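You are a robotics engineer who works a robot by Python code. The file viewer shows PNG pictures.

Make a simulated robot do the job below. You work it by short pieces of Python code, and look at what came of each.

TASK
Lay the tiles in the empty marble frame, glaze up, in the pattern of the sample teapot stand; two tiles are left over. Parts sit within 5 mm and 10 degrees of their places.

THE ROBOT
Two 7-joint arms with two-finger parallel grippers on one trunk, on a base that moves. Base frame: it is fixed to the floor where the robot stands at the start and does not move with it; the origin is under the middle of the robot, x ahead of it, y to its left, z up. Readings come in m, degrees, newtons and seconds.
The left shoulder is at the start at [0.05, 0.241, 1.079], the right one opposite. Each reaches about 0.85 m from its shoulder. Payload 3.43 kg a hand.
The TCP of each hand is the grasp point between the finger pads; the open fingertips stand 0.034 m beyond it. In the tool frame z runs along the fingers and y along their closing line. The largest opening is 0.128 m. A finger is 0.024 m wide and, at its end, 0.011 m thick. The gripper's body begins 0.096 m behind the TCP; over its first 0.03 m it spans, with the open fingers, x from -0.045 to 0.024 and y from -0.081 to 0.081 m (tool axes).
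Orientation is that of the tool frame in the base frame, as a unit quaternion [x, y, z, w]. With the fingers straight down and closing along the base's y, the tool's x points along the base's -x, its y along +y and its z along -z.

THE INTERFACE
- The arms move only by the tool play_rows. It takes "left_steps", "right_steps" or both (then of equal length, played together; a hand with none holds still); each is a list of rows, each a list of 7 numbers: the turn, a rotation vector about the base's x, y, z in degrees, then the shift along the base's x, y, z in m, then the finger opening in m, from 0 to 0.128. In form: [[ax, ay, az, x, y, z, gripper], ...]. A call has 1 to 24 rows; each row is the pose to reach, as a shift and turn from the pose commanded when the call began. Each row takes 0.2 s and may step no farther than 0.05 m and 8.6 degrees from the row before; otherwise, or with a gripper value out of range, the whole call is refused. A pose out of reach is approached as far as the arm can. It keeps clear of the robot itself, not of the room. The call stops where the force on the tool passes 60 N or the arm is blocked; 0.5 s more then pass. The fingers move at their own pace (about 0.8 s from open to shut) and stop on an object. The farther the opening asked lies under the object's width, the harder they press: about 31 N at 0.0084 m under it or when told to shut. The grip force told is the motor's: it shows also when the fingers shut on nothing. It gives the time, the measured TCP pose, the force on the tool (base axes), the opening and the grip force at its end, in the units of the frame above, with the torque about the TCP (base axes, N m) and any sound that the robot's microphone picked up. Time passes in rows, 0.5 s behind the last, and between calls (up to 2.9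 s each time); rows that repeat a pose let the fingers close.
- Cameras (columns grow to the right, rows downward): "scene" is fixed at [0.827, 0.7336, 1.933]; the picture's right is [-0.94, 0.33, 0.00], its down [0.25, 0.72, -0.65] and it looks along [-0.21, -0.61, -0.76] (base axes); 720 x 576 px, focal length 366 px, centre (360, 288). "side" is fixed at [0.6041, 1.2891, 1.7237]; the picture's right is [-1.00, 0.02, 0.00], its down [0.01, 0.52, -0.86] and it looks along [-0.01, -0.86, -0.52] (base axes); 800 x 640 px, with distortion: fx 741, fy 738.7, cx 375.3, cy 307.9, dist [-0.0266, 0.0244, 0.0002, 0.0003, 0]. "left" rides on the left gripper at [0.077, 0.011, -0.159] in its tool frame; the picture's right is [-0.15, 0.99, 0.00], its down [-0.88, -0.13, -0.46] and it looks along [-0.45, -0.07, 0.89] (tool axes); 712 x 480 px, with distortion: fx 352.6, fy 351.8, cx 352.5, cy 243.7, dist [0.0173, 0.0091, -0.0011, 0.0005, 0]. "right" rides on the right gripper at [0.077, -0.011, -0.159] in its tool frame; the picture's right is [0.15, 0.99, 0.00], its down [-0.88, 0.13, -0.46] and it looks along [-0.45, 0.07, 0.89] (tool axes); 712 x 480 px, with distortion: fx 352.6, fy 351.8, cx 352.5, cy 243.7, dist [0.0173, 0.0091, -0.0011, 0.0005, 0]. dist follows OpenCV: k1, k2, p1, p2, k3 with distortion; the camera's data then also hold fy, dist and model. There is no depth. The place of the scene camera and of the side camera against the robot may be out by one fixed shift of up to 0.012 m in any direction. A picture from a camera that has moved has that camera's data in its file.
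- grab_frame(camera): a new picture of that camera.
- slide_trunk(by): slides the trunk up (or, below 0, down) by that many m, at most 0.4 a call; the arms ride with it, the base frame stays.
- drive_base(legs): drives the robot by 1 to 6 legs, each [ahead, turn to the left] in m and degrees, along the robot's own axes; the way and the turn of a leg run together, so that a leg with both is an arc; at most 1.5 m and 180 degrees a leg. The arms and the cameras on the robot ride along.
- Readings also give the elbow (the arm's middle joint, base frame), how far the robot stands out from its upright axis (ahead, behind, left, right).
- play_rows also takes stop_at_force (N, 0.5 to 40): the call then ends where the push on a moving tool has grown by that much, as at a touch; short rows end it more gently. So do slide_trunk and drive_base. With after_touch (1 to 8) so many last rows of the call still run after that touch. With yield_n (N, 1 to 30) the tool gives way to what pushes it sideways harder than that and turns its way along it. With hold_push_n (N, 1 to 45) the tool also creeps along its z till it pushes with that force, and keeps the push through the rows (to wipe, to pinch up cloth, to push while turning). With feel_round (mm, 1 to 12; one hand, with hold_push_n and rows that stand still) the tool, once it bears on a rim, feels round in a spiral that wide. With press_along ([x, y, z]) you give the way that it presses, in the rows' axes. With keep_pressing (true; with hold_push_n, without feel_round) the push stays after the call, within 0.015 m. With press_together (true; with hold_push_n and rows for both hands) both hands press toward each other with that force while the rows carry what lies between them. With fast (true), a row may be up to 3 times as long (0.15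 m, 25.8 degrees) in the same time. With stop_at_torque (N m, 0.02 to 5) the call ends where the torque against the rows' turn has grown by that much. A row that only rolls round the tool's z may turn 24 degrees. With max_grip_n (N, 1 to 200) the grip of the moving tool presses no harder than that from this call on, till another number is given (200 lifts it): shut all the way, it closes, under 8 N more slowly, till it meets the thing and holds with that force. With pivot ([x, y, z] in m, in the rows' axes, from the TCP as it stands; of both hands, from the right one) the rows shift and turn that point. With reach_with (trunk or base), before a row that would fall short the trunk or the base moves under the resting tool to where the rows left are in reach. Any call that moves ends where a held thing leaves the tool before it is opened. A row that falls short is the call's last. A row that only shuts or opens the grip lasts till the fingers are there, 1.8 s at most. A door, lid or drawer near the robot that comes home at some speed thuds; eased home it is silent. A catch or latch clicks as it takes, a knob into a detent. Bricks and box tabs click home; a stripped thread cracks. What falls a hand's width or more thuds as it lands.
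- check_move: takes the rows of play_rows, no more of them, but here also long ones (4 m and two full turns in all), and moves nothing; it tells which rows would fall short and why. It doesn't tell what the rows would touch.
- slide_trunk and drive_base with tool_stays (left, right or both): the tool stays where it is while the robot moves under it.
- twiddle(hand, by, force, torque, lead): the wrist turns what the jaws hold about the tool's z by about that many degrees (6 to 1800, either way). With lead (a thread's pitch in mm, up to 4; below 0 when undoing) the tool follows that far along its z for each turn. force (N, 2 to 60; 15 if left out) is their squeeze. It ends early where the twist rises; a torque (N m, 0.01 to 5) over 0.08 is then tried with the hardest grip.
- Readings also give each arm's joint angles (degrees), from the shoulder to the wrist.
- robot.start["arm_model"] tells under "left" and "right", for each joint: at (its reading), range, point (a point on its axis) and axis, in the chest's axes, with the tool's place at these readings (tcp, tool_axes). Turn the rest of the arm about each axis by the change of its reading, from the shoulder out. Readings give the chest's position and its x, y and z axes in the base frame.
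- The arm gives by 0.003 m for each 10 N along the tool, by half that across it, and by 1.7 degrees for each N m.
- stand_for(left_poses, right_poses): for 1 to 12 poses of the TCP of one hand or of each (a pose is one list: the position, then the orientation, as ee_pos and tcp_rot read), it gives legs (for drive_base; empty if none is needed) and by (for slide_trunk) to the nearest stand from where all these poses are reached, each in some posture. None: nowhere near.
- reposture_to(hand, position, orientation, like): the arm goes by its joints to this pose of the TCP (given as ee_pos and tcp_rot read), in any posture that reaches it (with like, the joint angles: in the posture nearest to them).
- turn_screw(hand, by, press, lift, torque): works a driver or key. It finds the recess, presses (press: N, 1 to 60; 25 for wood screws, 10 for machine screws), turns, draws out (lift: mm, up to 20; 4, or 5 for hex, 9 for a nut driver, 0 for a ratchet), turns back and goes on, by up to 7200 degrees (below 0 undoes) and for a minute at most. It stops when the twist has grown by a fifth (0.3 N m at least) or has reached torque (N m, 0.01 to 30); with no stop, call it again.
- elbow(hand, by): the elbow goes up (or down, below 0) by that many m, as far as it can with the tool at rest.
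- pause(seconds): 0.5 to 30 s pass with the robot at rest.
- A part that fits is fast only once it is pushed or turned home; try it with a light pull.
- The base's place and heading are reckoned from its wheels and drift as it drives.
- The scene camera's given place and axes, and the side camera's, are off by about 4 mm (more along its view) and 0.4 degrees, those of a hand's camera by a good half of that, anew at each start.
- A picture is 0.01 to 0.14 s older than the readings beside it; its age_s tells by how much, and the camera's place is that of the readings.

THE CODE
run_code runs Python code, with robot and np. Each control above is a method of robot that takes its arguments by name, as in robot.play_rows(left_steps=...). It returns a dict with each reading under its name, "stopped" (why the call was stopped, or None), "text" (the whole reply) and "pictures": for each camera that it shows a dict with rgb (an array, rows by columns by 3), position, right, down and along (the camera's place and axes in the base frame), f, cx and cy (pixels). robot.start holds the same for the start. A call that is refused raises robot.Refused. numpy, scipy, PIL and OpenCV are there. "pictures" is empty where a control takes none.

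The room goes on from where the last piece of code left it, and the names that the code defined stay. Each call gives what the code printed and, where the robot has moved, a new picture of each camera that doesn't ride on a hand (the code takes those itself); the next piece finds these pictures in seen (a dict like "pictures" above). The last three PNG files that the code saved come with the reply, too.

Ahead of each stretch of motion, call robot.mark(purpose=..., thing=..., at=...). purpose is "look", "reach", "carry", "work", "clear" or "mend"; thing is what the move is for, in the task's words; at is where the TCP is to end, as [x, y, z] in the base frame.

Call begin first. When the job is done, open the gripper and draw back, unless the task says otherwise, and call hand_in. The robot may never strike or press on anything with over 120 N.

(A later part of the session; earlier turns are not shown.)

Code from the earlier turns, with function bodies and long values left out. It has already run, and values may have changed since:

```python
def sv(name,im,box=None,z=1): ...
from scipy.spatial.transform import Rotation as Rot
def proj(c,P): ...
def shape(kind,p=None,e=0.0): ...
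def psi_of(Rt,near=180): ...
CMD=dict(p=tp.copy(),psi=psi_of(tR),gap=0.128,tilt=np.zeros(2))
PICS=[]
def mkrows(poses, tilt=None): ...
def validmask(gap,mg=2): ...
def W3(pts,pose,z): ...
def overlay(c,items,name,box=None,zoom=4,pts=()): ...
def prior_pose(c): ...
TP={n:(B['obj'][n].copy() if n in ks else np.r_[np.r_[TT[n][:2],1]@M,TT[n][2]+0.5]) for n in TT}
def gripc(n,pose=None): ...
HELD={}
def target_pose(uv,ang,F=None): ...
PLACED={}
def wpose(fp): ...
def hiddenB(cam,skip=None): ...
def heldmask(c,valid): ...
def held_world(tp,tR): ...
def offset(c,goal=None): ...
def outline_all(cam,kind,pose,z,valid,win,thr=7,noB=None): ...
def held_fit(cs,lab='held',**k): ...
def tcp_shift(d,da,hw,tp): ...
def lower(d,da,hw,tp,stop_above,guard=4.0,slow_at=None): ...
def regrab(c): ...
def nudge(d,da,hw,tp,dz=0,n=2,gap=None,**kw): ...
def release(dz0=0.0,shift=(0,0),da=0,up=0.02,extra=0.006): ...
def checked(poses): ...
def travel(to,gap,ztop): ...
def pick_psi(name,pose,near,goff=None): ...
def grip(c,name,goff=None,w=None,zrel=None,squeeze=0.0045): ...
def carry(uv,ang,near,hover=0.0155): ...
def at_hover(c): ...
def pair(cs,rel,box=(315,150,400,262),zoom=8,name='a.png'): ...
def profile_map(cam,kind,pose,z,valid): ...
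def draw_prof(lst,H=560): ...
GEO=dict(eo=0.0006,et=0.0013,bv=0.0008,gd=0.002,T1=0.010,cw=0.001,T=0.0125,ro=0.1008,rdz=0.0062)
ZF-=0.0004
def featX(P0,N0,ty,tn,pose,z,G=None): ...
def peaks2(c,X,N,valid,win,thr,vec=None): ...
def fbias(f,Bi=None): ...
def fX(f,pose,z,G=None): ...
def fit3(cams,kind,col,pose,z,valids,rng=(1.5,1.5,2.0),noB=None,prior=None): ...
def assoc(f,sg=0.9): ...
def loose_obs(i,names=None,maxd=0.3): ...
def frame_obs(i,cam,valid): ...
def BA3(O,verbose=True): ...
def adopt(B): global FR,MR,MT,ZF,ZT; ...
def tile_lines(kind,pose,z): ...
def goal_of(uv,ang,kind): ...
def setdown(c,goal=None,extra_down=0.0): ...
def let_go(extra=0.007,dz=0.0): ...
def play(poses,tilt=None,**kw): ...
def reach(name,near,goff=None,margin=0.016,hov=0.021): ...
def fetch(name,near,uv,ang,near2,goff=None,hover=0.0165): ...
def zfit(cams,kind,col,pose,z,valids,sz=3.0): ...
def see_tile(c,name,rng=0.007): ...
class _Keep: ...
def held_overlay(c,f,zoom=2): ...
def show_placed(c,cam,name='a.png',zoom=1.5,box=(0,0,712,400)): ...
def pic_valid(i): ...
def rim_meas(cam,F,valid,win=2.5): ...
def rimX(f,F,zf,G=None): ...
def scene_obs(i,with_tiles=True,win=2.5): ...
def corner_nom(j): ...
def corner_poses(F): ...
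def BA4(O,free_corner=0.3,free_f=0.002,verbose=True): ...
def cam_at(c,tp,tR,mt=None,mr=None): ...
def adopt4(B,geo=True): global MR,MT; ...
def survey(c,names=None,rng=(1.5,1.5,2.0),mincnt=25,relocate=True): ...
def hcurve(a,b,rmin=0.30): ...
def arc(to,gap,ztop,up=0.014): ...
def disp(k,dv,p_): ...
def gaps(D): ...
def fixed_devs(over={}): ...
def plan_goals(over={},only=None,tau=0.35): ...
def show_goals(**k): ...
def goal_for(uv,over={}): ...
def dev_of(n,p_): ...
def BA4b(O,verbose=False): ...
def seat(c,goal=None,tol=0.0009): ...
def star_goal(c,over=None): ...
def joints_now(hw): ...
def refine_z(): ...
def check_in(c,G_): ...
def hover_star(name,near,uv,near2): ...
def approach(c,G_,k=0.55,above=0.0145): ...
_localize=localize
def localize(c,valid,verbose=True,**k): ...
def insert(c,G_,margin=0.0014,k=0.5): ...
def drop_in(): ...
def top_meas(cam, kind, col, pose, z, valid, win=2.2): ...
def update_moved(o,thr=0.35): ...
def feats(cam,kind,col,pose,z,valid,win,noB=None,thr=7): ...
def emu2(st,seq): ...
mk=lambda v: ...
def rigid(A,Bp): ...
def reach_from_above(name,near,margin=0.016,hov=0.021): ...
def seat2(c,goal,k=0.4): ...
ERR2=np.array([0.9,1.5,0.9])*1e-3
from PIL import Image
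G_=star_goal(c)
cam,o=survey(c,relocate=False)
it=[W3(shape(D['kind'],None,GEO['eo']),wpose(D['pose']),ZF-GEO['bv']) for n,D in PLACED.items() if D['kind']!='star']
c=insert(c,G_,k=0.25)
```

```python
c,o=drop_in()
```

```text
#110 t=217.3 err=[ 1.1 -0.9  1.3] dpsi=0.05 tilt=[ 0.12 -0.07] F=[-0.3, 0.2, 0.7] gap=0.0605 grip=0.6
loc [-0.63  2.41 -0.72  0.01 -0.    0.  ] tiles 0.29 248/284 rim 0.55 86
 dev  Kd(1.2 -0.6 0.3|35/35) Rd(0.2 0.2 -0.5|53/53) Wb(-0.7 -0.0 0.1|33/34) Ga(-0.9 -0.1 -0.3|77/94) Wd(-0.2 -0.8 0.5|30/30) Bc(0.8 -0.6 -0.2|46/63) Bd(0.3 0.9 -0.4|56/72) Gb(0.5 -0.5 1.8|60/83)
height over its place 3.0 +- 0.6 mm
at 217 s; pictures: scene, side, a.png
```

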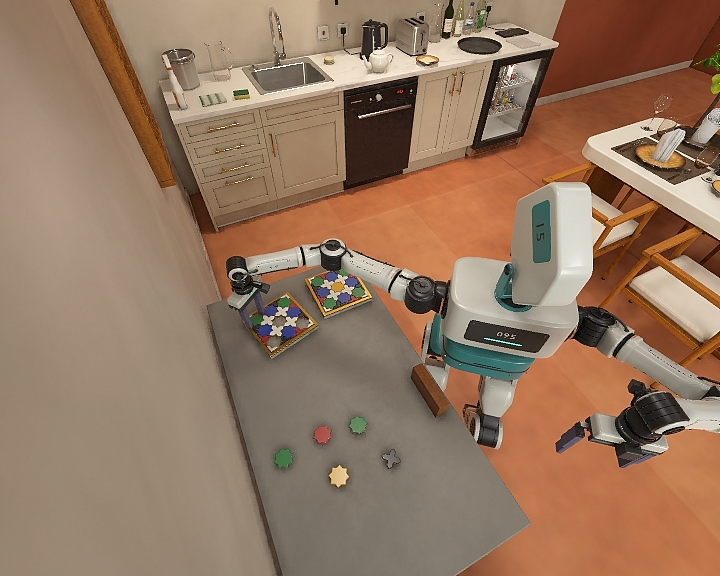

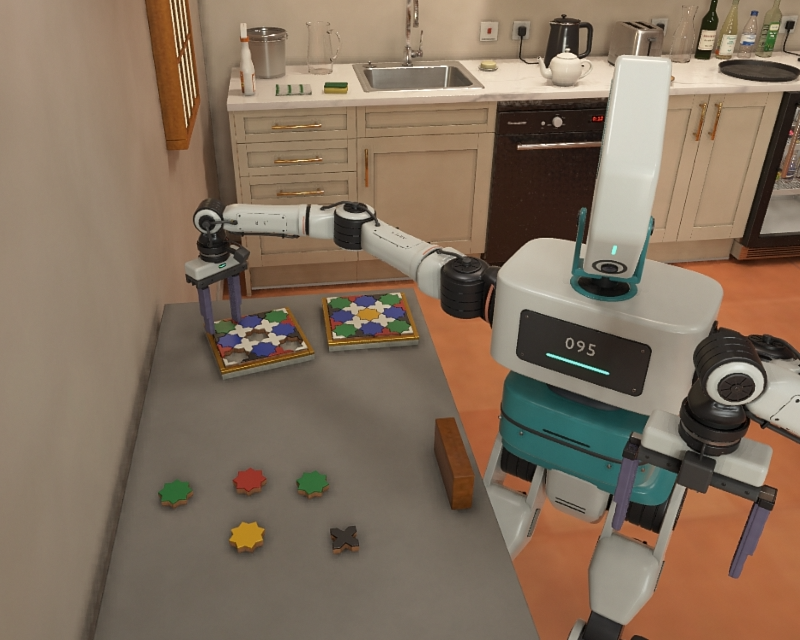

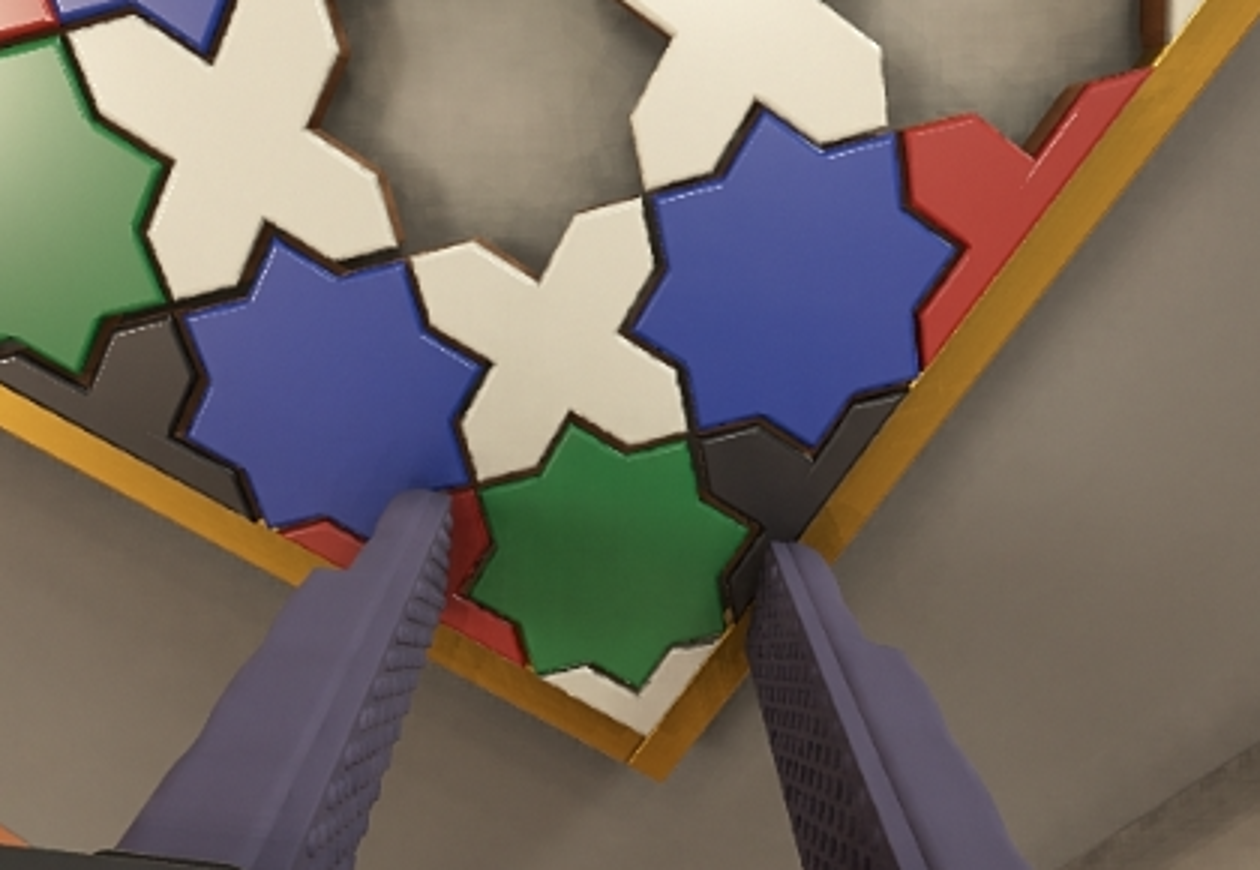

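```python
ims=[]
for k in (98,104,109,110):
    ims.append(Image.fromarray(PICS[k]['rgb']).crop((290,145,420,275)).resize((650,650),Image.BICUBIC))
W=Image.new('RGB',(1300,1300))
for i,a in enumerate(ims): W.paste(a,(650*(i%2),650*(i//2)))
W.save('a.png')
acc=np.mean([robot.grab_frame(camera='side')['pictures']['side']['rgb'].astype(float) for _ in range(4)],0).astype(np.uint8)
sv('b.png',acc,(195,295,325,380),9)
```

```text
at 217 s; pictures: a.png, b.png
```

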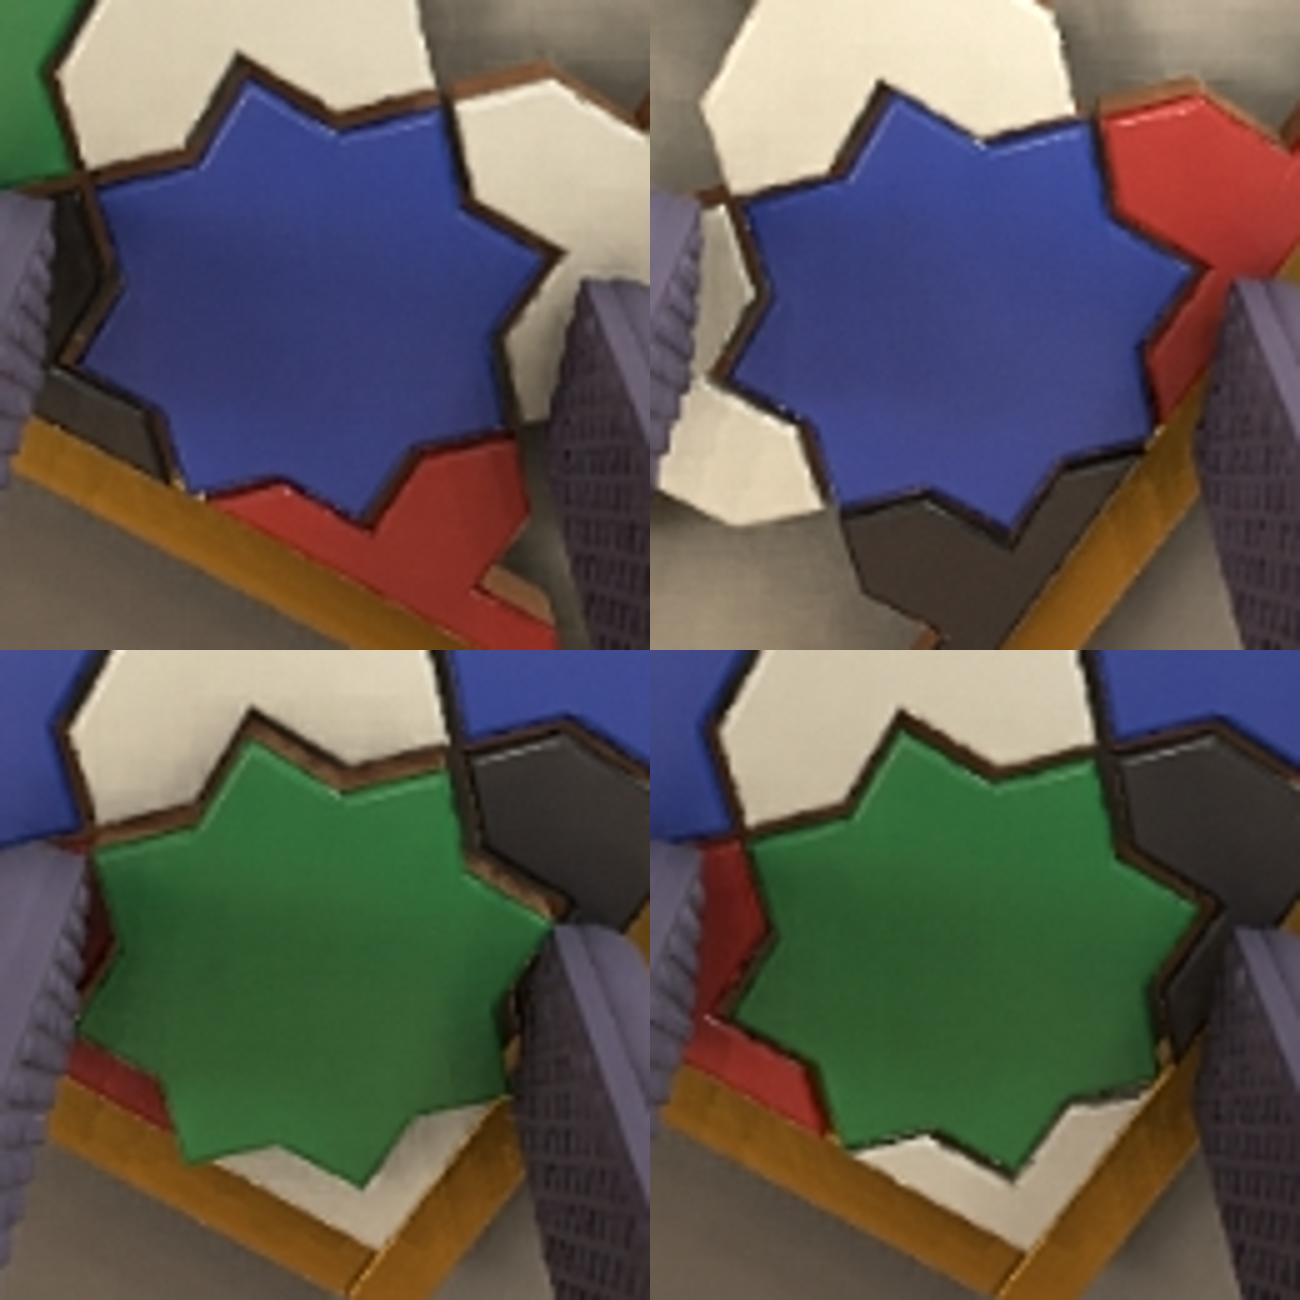

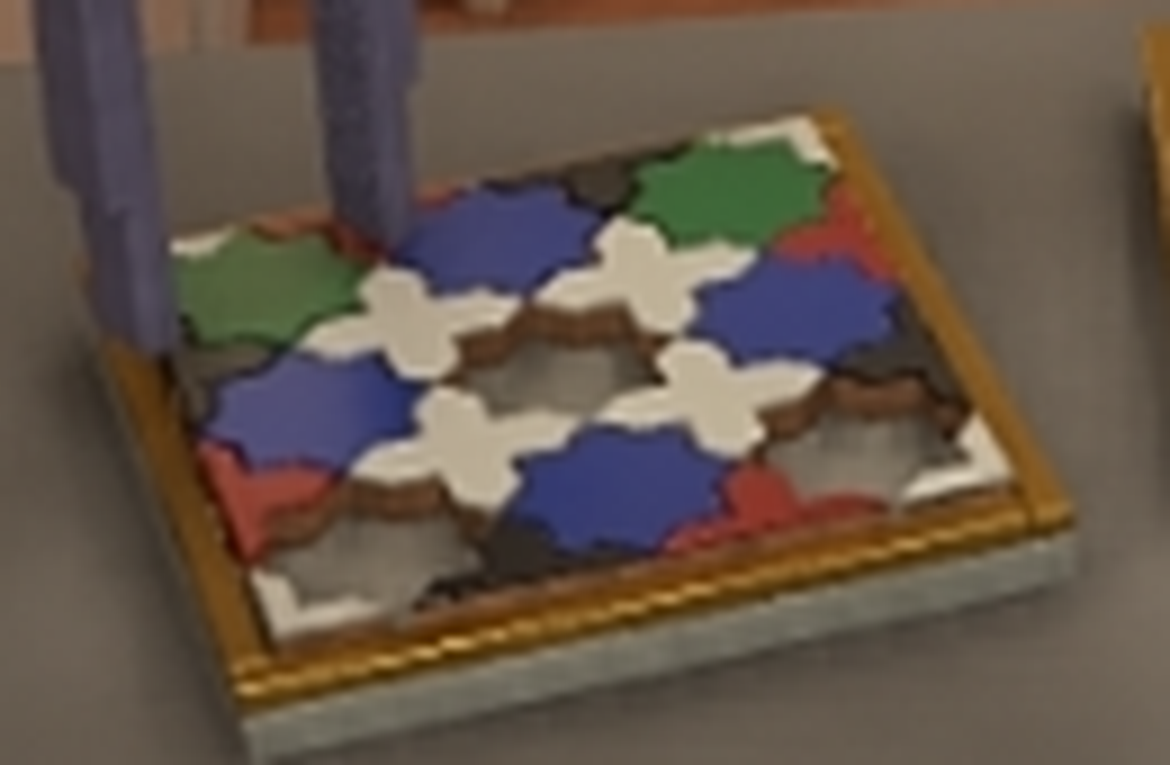

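```python
print(pick_psi('Gd',TP['Gd'],140))
c,o=hover_star('Gd',140,(1,1),134); update_moved(o); G_=star_goal(c); d,da,hw,tp=offset(c,G_)
print('e',np.round((tp-CMD['p']-ERR2)*1e3,2),'least joint now %.2f'%joints_now(hw))
```

```text
162.0
#111 t=221.2 err=[ 0.7 -2.   1.1] dpsi=-0.00 tilt=[-0.14 -0.04] F=[-0.1, -0.8, 0.1] gap=0.0698 grip=0.0
Gd moved [ 0.7 -1.1  0.9] 97/107
pick correction mm [  1.    2.4 -22.1] deg 0.83
#112 t=222.8 err=[-0.4  0.  -0.1] dpsi=0.02 tilt=[-0.1   0.02] F=[-1.1, -0.4, 2.2] gap=0.0527 grip=15.8
in hand [  -1.47   -0.72 -157.12] z -30.4 rms 0.20 87/96 sd [0.06 0.09 0.2 ]
#113 t=226.0 err=[-2.4  1.4 -0.9] dpsi=-0.23 tilt=[ 0.38 -0.19] F=[0.2, -1.5, -0.2] gap=0.0527 grip=15.3
at hover [  -1.48   -0.54 -157.39] z -30.4 rms 0.17 92/96 sd [0.06 0.09 0.19]
both [  -1.47   -0.63 -157.22] z -30.4 rms 0.20 177/192 sd [0.04 0.06 0.14]
held z -30.45 -> -30.22
 dev  Rd(0.4 -0.7 -0.8|31/32) Kb(-0.5 -2.0 -0.1|74/79) Wa(-1.2 -2.2 0.3|45/46) Rc(0.2 -1.1 0.1|36/36) Wb(-0.6 -2.0 1.8|31/36) Ga(-1.7 -1.5 -0.6|61/76) Ba(-1.4 -2.3 -0.5|69/83) Bb(-0.2 -1.2 -0.9|40/61) Bd(1.0 -1.8 2.1|49/60)
  moved Kb [-0.5 -0.6 -0.1] -> [-0.52 -2.   -0.08]
  moved Wa [-0.88 -0.75  0.39] -> [-1.15 -2.2   0.28]
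goal [-0.45  0.02  0.49] least joint 1.23
loc [ 0.51  1.   -0.05  0.05  0.02 -0.03] tiles 0.31 257/334 rim 0.26 66
to go mm [  2.29  -1.01 -15.38] deg 0.86 (frame axes [ 1.75 -1.78] )
e [-2.83  0.94 -1.86] least joint now -0.55
at 226 s; pictures: scene, side, a.png
```

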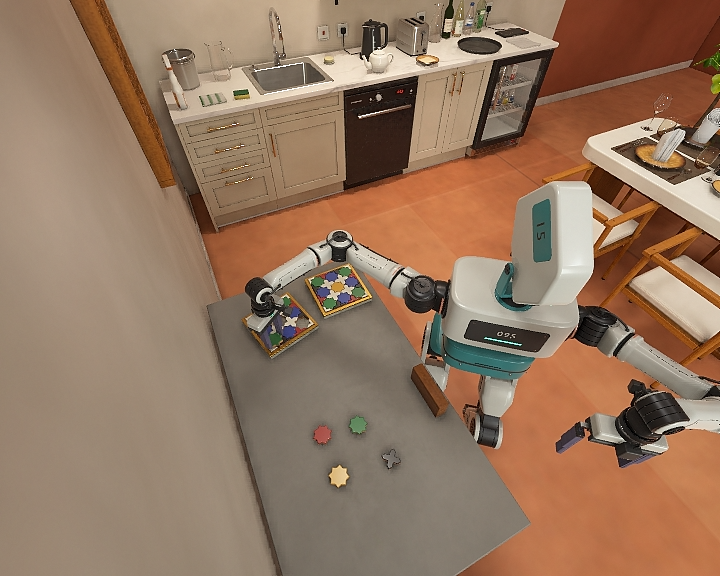

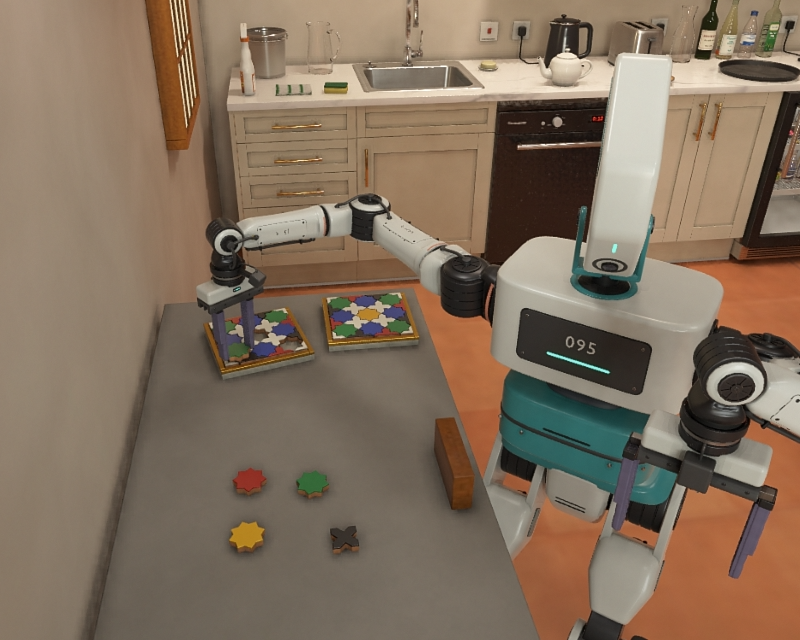

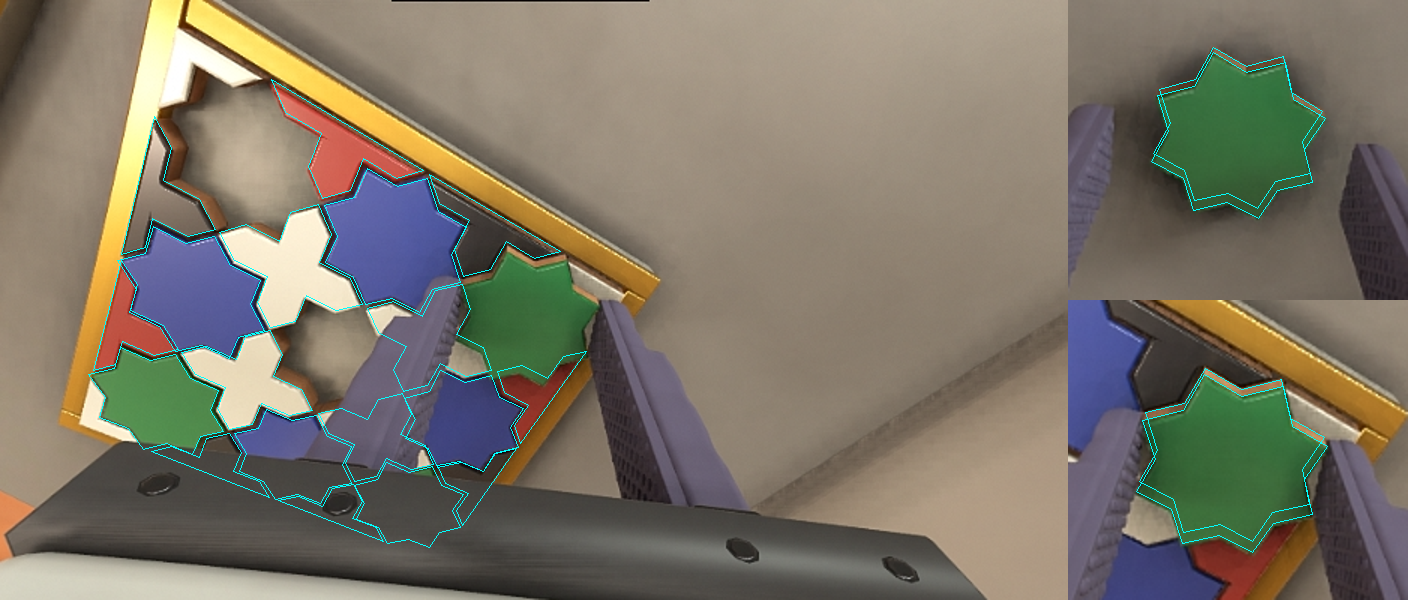

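```python
PLACED['Kb']['good']=PLACED['Kb']['pose']=np.array([-0.0905,0.0294,-0.1])
PLACED['Wa']['good']=PLACED['Wa']['pose']=np.array([-0.03088,0.02925,0.39])
v=heldmask(c,validmask(c['gap']))
res=[]
for dx in (-1.5,0,1.5):
    for dy in (0,1.5,3,4.5):
        _localize(c,v,wins=(2.9,2.5,2.5),init=np.array([dx,dy,0,0,0,0.]),verbose=False)
        res.append((c['locok'],np.round(c['locv'],2)))
for r in res: print(r)
```

```text
(np.int64(189), array([ 0.46,  0.89, -0.02,  0.  ,  0.02,  0.09]))
(np.int64(296), array([-0.04,  2.64,  0.04, -0.02,  0.03,  0.03]))
(np.int64(298), array([-0.04,  2.64,  0.01, -0.02,  0.03,  0.03]))
(np.int64(300), array([-0.04,  2.64,  0.02, -0.02,  0.03,  0.03]))
(np.int64(198), array([ 0.54,  0.87, -0.08, -0.02,  0.03,  0.08]))
(np.int64(203), array([ 0.51,  1.02, -0.07,  0.05,  0.02, -0.04]))
(np.int64(298), array([-0.03,  2.64,  0.03, -0.02,  0.03,  0.03]))
(np.int64(300), array([-0.03,  2.64,  0.03, -0.02,  0.03,  0.03]))
(np.int64(196), array([ 0.54,  0.98, -0.07,  0.03,  0.03, -0.02]))
(np.int64(156), array([ 0.89,  1.16, -0.53,  0.04, -0.  , -0.3 ]))
(np.int64(299), array([-0.04,  2.64,  0.03, -0.02,  0.03,  0.03]))
(np.int64(301), array([-0.04,  2.64,  0.03, -0.02,  0.03,  0.03]))
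at 226 s; pictures: none, as the robot has not moved
```

```python
def localize(c,valid,verbose=True,**k):
    tp0,_=prior_pose(c);inits=[np.r_[(c['cmd']['p']+ERR2-tp0)[:2]*1e3,0,0,0,0]]+[np.array([a,b,0,0,0,0.]) for a,b in((0,2.6),(0.4,1.2),(0,4.0),(-1.3,2.6),(1.3,2.6))];best=None
    for ini in inits:
        _localize(c,valid,wins=(2.9,2.5,2.5),init=ini,verbose=False,**k)
        if best is None or c['locok']>best[0]: best=(c['locok'],c['locv'].copy())
    return _localize(c,valid,wins=(2.5,2.5),init=best[1],verbose=verbose,**k)
cam,o=survey(c); G_=star_goal(c); d,da,hw,tp=offset(c,G_)
print('e',np.round((tp-CMD['p']-ERR2)*1e3,2),'least joint now %.2f'%joints_now(hw))
assert c['locok']>280
c=approach(c,G_,k=0.55); d,da,hw,tp=offset(c,G_)
print('e',np.round((tp-CMD['p']-ERR2)*1e3,2),'least joint now %.2f'%joints_now(hw))
cam,o=survey(c,relocate=False)
```

```text
loc [-0.03  2.64  0.03 -0.02  0.03  0.03] tiles 0.29 299/339 rim 0.30 65
 dev  Rd(0.5 1.6 -0.6|29/32) Kb(-0.5 -0.6 -0.0|75/80) Wa(-1.1 -0.8 0.3|44/45) Rc(0.3 1.0 0.1|35/36) Wb(-0.5 -0.7 1.7|31/36) Ga(-1.6 -0.3 -0.5|60/76) Ba(-0.7 -1.4 -0.1|58/83) Bb(-0.2 0.3 -0.8|39/61) Bd(0.7 0.1 0.8|55/59)
goal [-0.45  0.02  0.49] least joint 1.23
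loc [-0.03  2.64  0.03 -0.02  0.03  0.03] tiles 0.29 299/339 rim 0.30 65
to go mm [  2.84  -2.61 -15.46] deg 0.80 (frame axes [ 1.68 -3.47] )
e [-3.38  2.59 -1.78] least joint now -1.97
loc [-0.03  2.64  0.03 -0.02  0.03  0.03] tiles 0.29 299/339 rim 0.30 65
to go mm [  2.84  -2.61 -15.46] deg 0.80 (frame axes [ 1.68 -3.47] )
e [-3.38  2.59 -1.78]
#114 t=226.8 err=[-0.7 -0.2  0. ] dpsi=0.10 tilt=[ 0.25 -0.12] F=[-0.1, -0.6, 0.3] gap=0.0527 grip=15.3
loc [ 0.08  2.66  0.16 -0.06  0.03  0.04] tiles 0.24 348/381 rim 0.34 69
to go mm [ -0.09   0.24 -14.58] deg -0.21 (frame axes [0.   0.25] )
e [-1.56  0.91 -0.71] least joint now 1.01
 dev  Rd(-0.4 1.3 -1.1|28/29) Kb(-0.5 -0.6 -0.1|77/80) Wa(-1.0 -0.8 0.5|44/45) Rc(0.3 -0.3 0.1|35/35) Wb(-0.6 -0.5 1.0|31/40) Ga(-1.6 -0.3 -0.4|67/92) Ba(-1.2 -1.0 -0.5|65/83) Bb(-0.2 0.2 -0.3|43/68) Bd(0.7 -0.3 2.6|46/54)
at 227 s; pictures: scene, side
```

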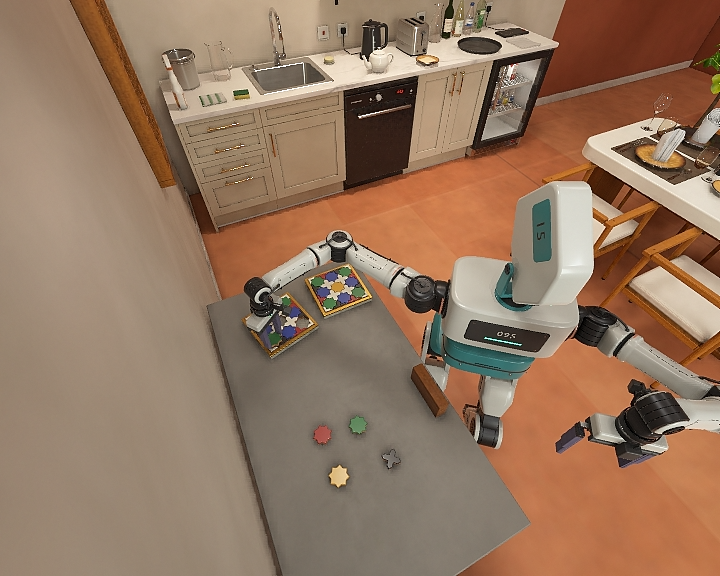

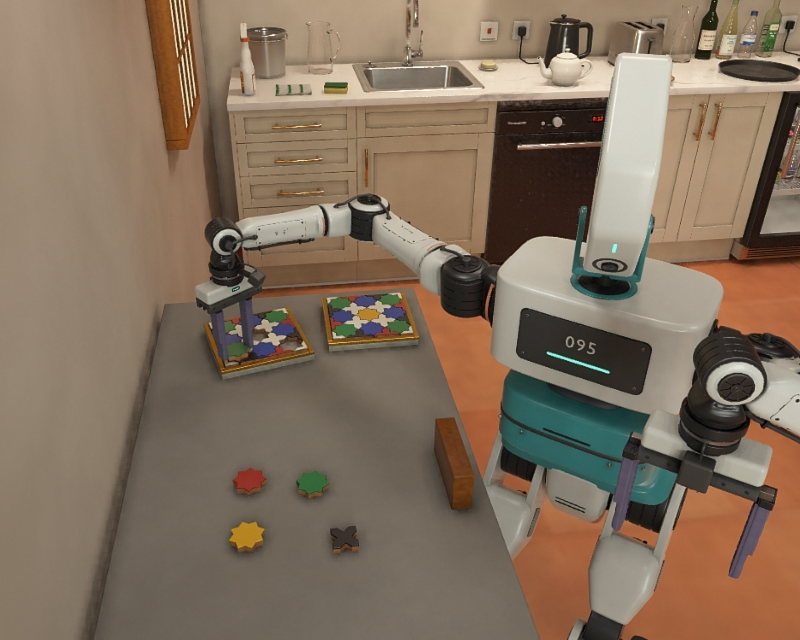

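```python
c=insert(c,G_,k=0.38); f,d,da,hw,tp=check_in(c,G_)
```

```text
loc [ 0.08  2.66  0.16 -0.06  0.03  0.04] tiles 0.24 348/381 rim 0.34 69
to go mm [ -0.09   0.24 -14.58] deg -0.21 (frame axes [0.   0.25] )
e [-1.56  0.91 -0.71]
#115 t=228.7 err=[0.  0.3 0.7] dpsi=-0.28 tilt=[ 0.22 -0.18] F=[-0.9, -0.4, -0.5] gap=0.0527 grip=15.4
inserted [  -1.44   -0.6  -157.34] z -30.2 rms 0.19 89/96 sd [0.06 0.09 0.2 ]
  slip [-0.04  0.05 -0.07]
loc [ 0.16  2.22 -0.3  -0.05  0.01  0.03] tiles 0.27 319/358 rim 0.33 64
to go mm [-0.24 -0.4  -7.13] deg 0.27 (frame axes [-0.37 -0.29] )
e [-0.73  0.99 -0.49] finger gap to tops 1.35 least joint 1.09
at 229 s; pictures: scene, side
```

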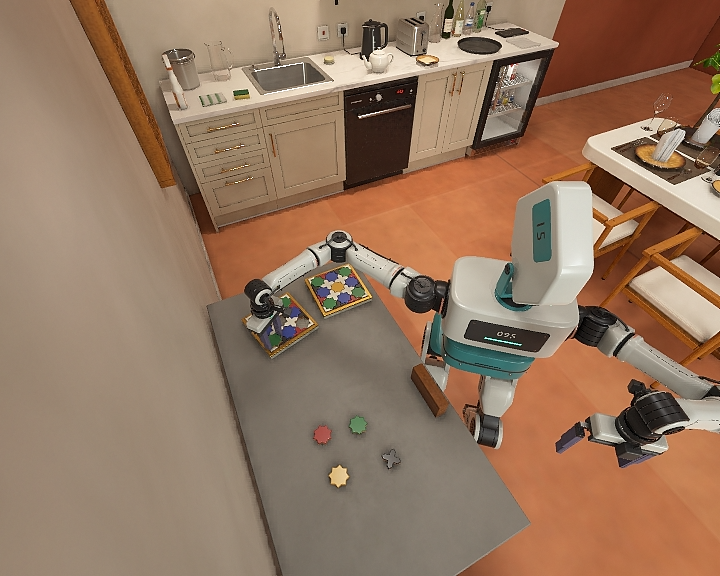

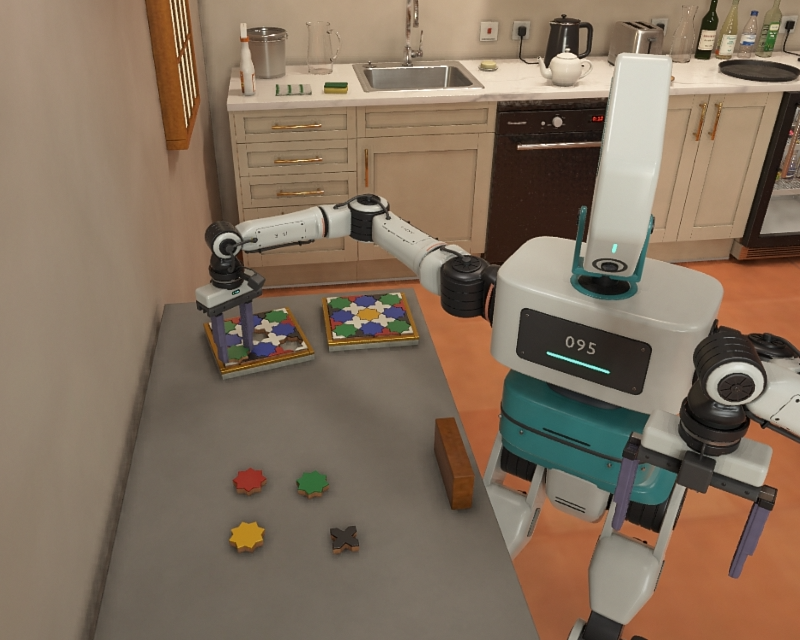

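```python
c,o=drop_in()
```

```text
#116 t=229.5 err=[-0.   0.2  0.8] dpsi=-0.28 tilt=[ 0.23 -0.18] F=[-0.4, 0.4, -1.0] gap=0.0605 grip=0.0
loc [ 0.12  2.25 -0.28 -0.05  0.02  0.12] tiles 0.30 315/348 rim 0.40 65
 dev  Rd(0.4 1.4 -0.5|34/36) Kb(-0.5 -0.6 -0.0|77/80) Wa(-1.1 -0.8 0.4|43/45) Rc(0.3 -0.3 0.1|34/35) Wb(-1.1 0.2 -1.2|28/31) Ga(-1.6 -0.3 -0.7|65/73) Ba(-0.7 -1.4 -0.2|52/82) Bb(-0.3 0.2 -0.2|37/60) Bd(0.7 0.2 0.8|56/67) Gd(-0.4 0.1 0.1|65/89)
height over its place -1.8 +- 0.6 mm
at 230 s; pictures: scene, side, a.png
```

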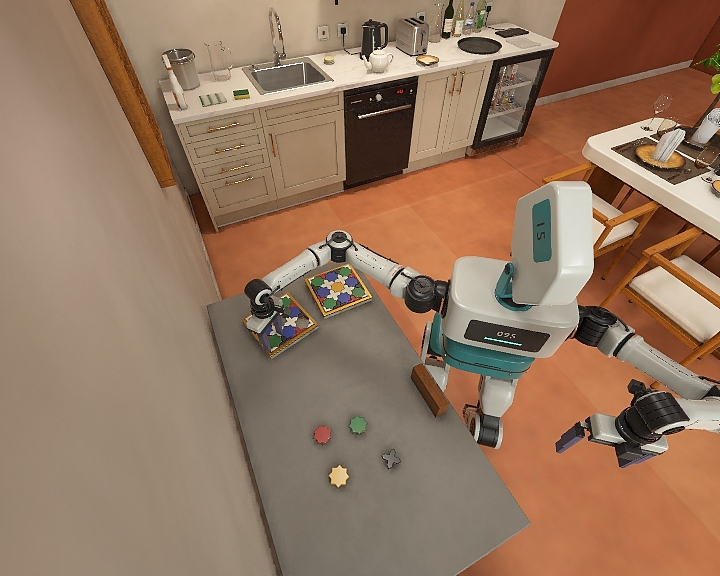

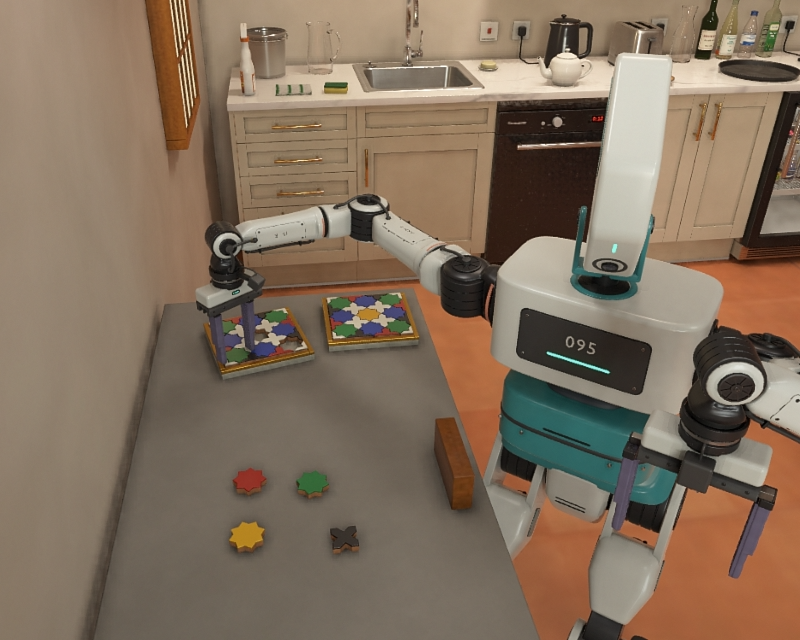

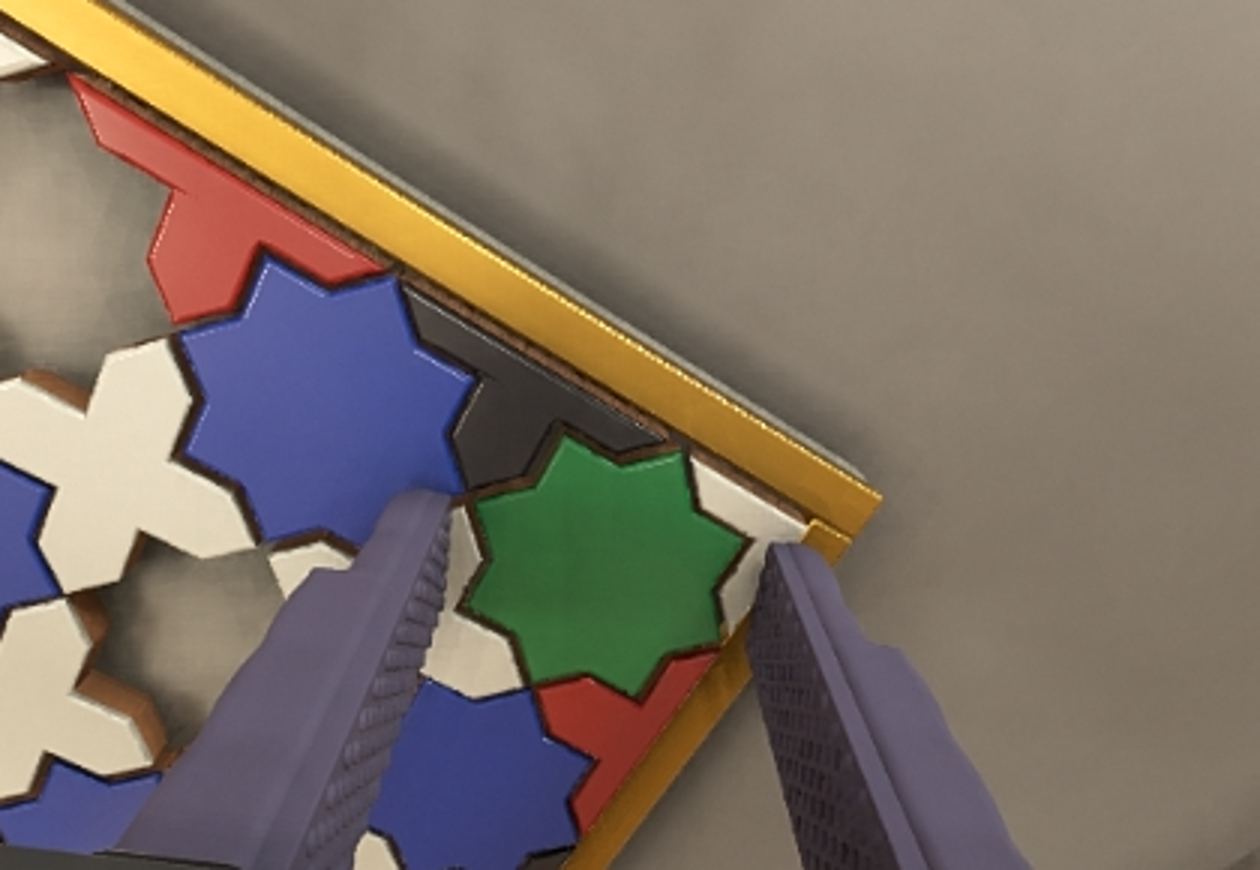

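```python
cH=PICS[114];vH=heldmask(PICS[114],validmask(0.0527)) if HELD else validmask(0.0527)
tp0,tR0=cH['loc'];ps0=psi_of(tR0,134)
ims=[]
for ps in (89,134,179):
    Rz=Rot.from_euler('z',ps-ps0,degrees=True).as_matrix()
    T=target_pose((-1,1),0)
    cam=cam_at(cH,np.r_[T[:2],tp0[2]],Rz@tR0)
    it=[W3(shape(D['kind'],None,GEO['eo']),wpose(D['pose']),ZF) for n,D in PLACED.items() if D['kind']!='star']
    cnt=0
    for X in it:
        for a,b in zip(X,np.roll(X,-1,0)):
            for s in (0.25,0.5,0.75):
                u=proj(cam,a+(b-a)*s);u=np.ravel(u)
                if 0<=u[0]<711 and 0<=u[1]<479 and vH[int(u[1]),int(u[0])] and np.hypot(u[0]-352,u[1]-210)>50: cnt+=1
    print(ps,cnt)
    ims.append(overlay(cam,it,None,box=(0,0,712,400),zoom=1))
W=Image.new('RGB',(712,1200))
for i,a in enumerate(ims): W.paste(a,(0,400*i))
W.save('a.png')
```

```text
89 218
134 80
179 103
at 230 s; pictures: a.png
```

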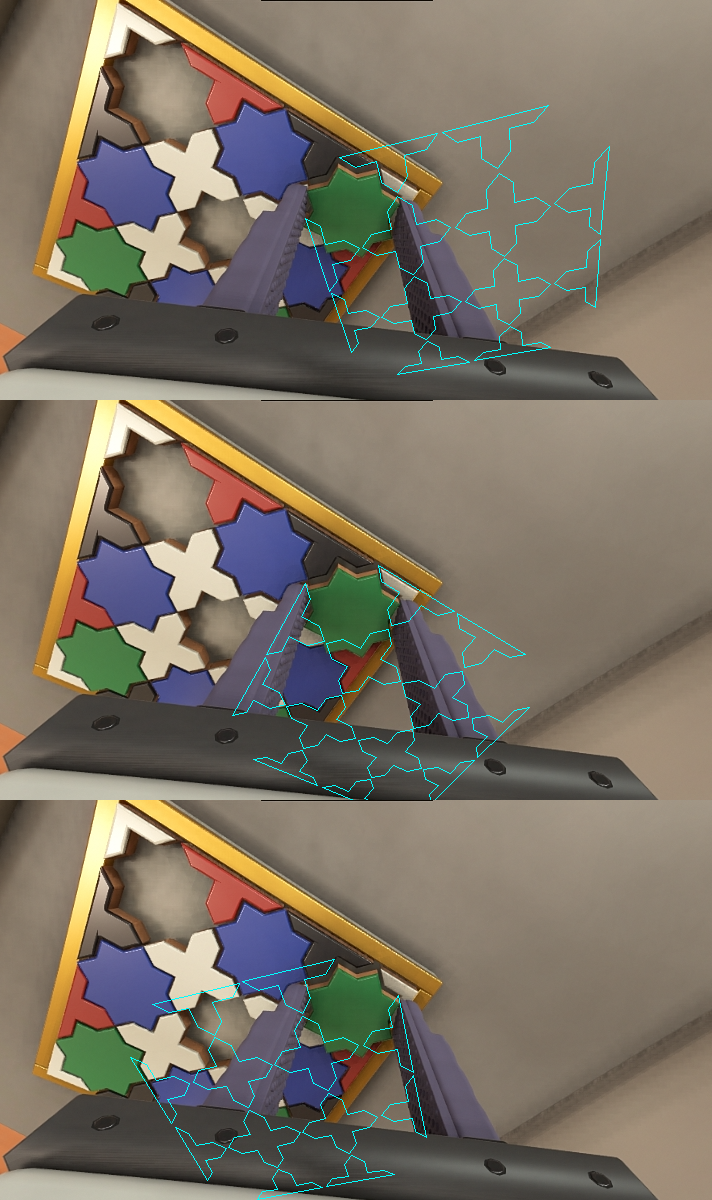

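```python
g=gripc('Gc');T=target_pose((-1,1),0);ps=pick_psi('Gc',TP['Gc'],110)
seq=[(*CMD['p'][:2],0.893,CMD['psi'],0.06),(*g,0.893,ps,0.06),(*g,0.842,ps,0.06),(*g,0.893,ps,0.06),(*T[:2],0.893,89,0.06),(*T[:2],0.86,89,0.06)]
t=robot.check_move(right_steps=mkrows(seq))['text'];print(ps,t)
assert 'every row is in reach' in t
c,o=hover_star('Gc',110,(-1,1),89); G_=star_goal(c); d,da,hw,tp=offset(c,G_)
print('e',np.round((tp-CMD['p']-ERR2)*1e3,2),'least joint now %.2f'%joints_now(hw))
```

```text
103.21000056606891 every row is in reach
#117 t=232.9 err=[ 1.5  0.1 -0. ] dpsi=-0.19 tilt=[ 0.4  -0.04] F=[-0.6, 0.6, -0.5] gap=0.0691 grip=0.1
Gc moved [-0.1 -2.   0.2] 94/107
pick correction mm [ -0.9  -0.6 -21. ] deg 0.48
#118 t=234.5 err=[ 0.5 -0.1  0.1] dpsi=-0.27 tilt=[0.35 0.01] F=[-1.2, -0.7, 0.6] gap=0.0532 grip=15.7
in hand [   0.22   -0.63 -112.61] z -31.1 rms 0.28 79/100 sd [0.06 0.1  0.2 ]
#119 t=237.8 err=[ 1.  -0.3 -0.4] dpsi=-0.13 tilt=[-0.15 -0.27] F=[-0.7, -0.6, 0.1] gap=0.0528 grip=15.2
at hover [   0.21   -0.55 -112.54] z -31.1 rms 0.17 87/94 sd [0.06 0.09 0.2 ]
both [   0.21   -0.58 -112.56] z -31.1 rms 0.24 167/194 sd [0.04 0.06 0.14]
held z -31.07 -> -31.50
 dev  Kc(0.4 -1.0 0.9|35/35) Rd(0.3 -0.1 -0.7|26/35) Ba(-1.5 -1.2 -0.6|56/65) Bb(-0.4 0.6 0.1|62/74) Wd(-0.1 -0.9 0.2|25/25) Bd(0.8 0.1 0.7|76/91) Gb(0.9 -1.0 0.9|67/69) Gd(-0.1 0.1 0.2|94/97)
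goal [-0.53 -0.34 -0.27] least joint 1.04
loc [ 0.31  2.93  0.14  0.02 -0.02  0.14] tiles 0.17 182/195 rim 0.18 71
to go mm [ -0.72  -1.32 -15.42] deg -0.36 (frame axes [-1.15 -0.96] )
e [ 0.44  1.17 -1.15] least joint now -0.17
at 238 s; pictures: scene, side, a.png
```

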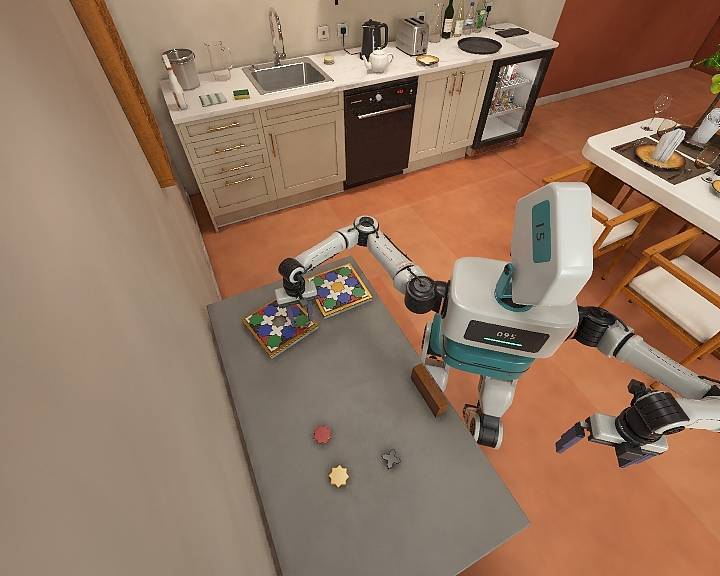

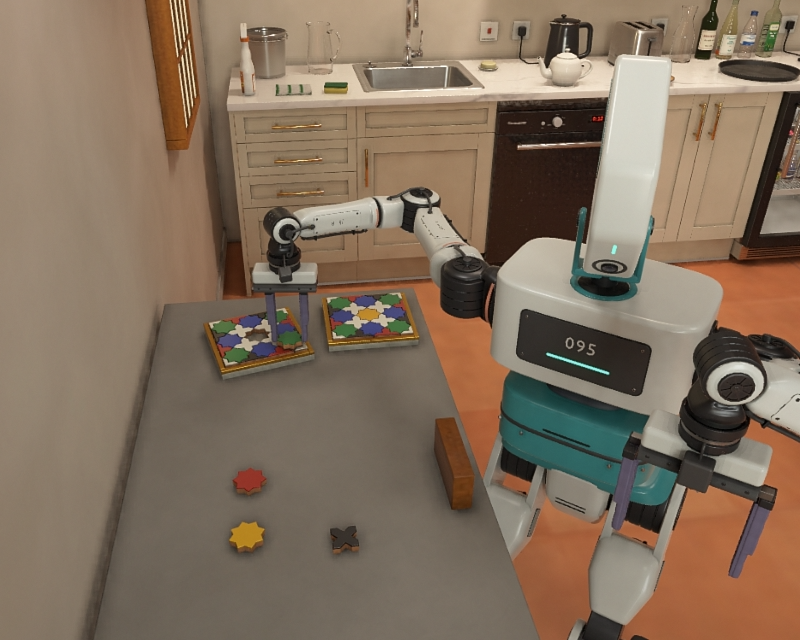

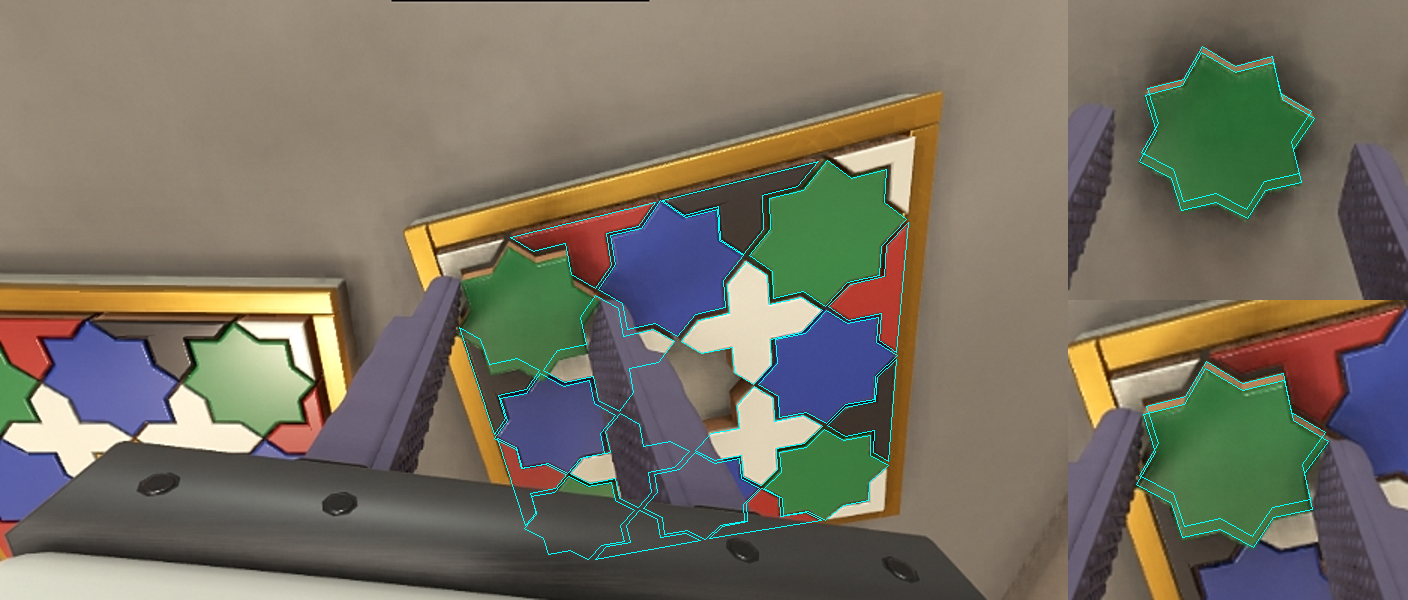

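```python
c=approach(c,G_,k=0.55); d,da,hw,tp=offset(c,G_)
print('e',np.round((tp-CMD['p']-ERR2)*1e3,2),'least joint now %.2f'%joints_now(hw))
cam,o=survey(c,relocate=False)
```

```text
loc [ 0.31  2.93  0.14  0.02 -0.02  0.14] tiles 0.17 182/195 rim 0.18 71
to go mm [ -0.72  -1.32 -15.42] deg -0.36 (frame axes [-1.15 -0.96] )
e [ 0.44  1.17 -1.15]
#120 t=238.4 err=[ 2.  -1.   0.7] dpsi=-0.17 tilt=[-0.06 -0.31] F=[-0.7, 0.3, -0.6] gap=0.0528 grip=15.0
loc [-0.43  3.38  0.27  0.01 -0.03  0.12] tiles 0.18 198/212 rim 0.18 72
to go mm [ -0.48  -0.36 -15.13] deg 0.10 (frame axes [-0.58 -0.15] )
e [0.64 0.85 0.11] least joint now 0.48
 dev  Kc(0.4 -1.0 0.5|35/35) Rd(0.4 1.3 -0.9|35/36) Ba(-1.6 -1.1 -0.5|57/65) Bb(-0.4 0.4 -0.0|65/76) Wd(-0.1 -0.9 0.4|26/26) Bd(0.8 0.1 1.0|82/91) Gb(0.9 -1.0 1.3|63/76) Gd(-0.2 0.1 0.2|89/97)
at 238 s; pictures: scene, side
```

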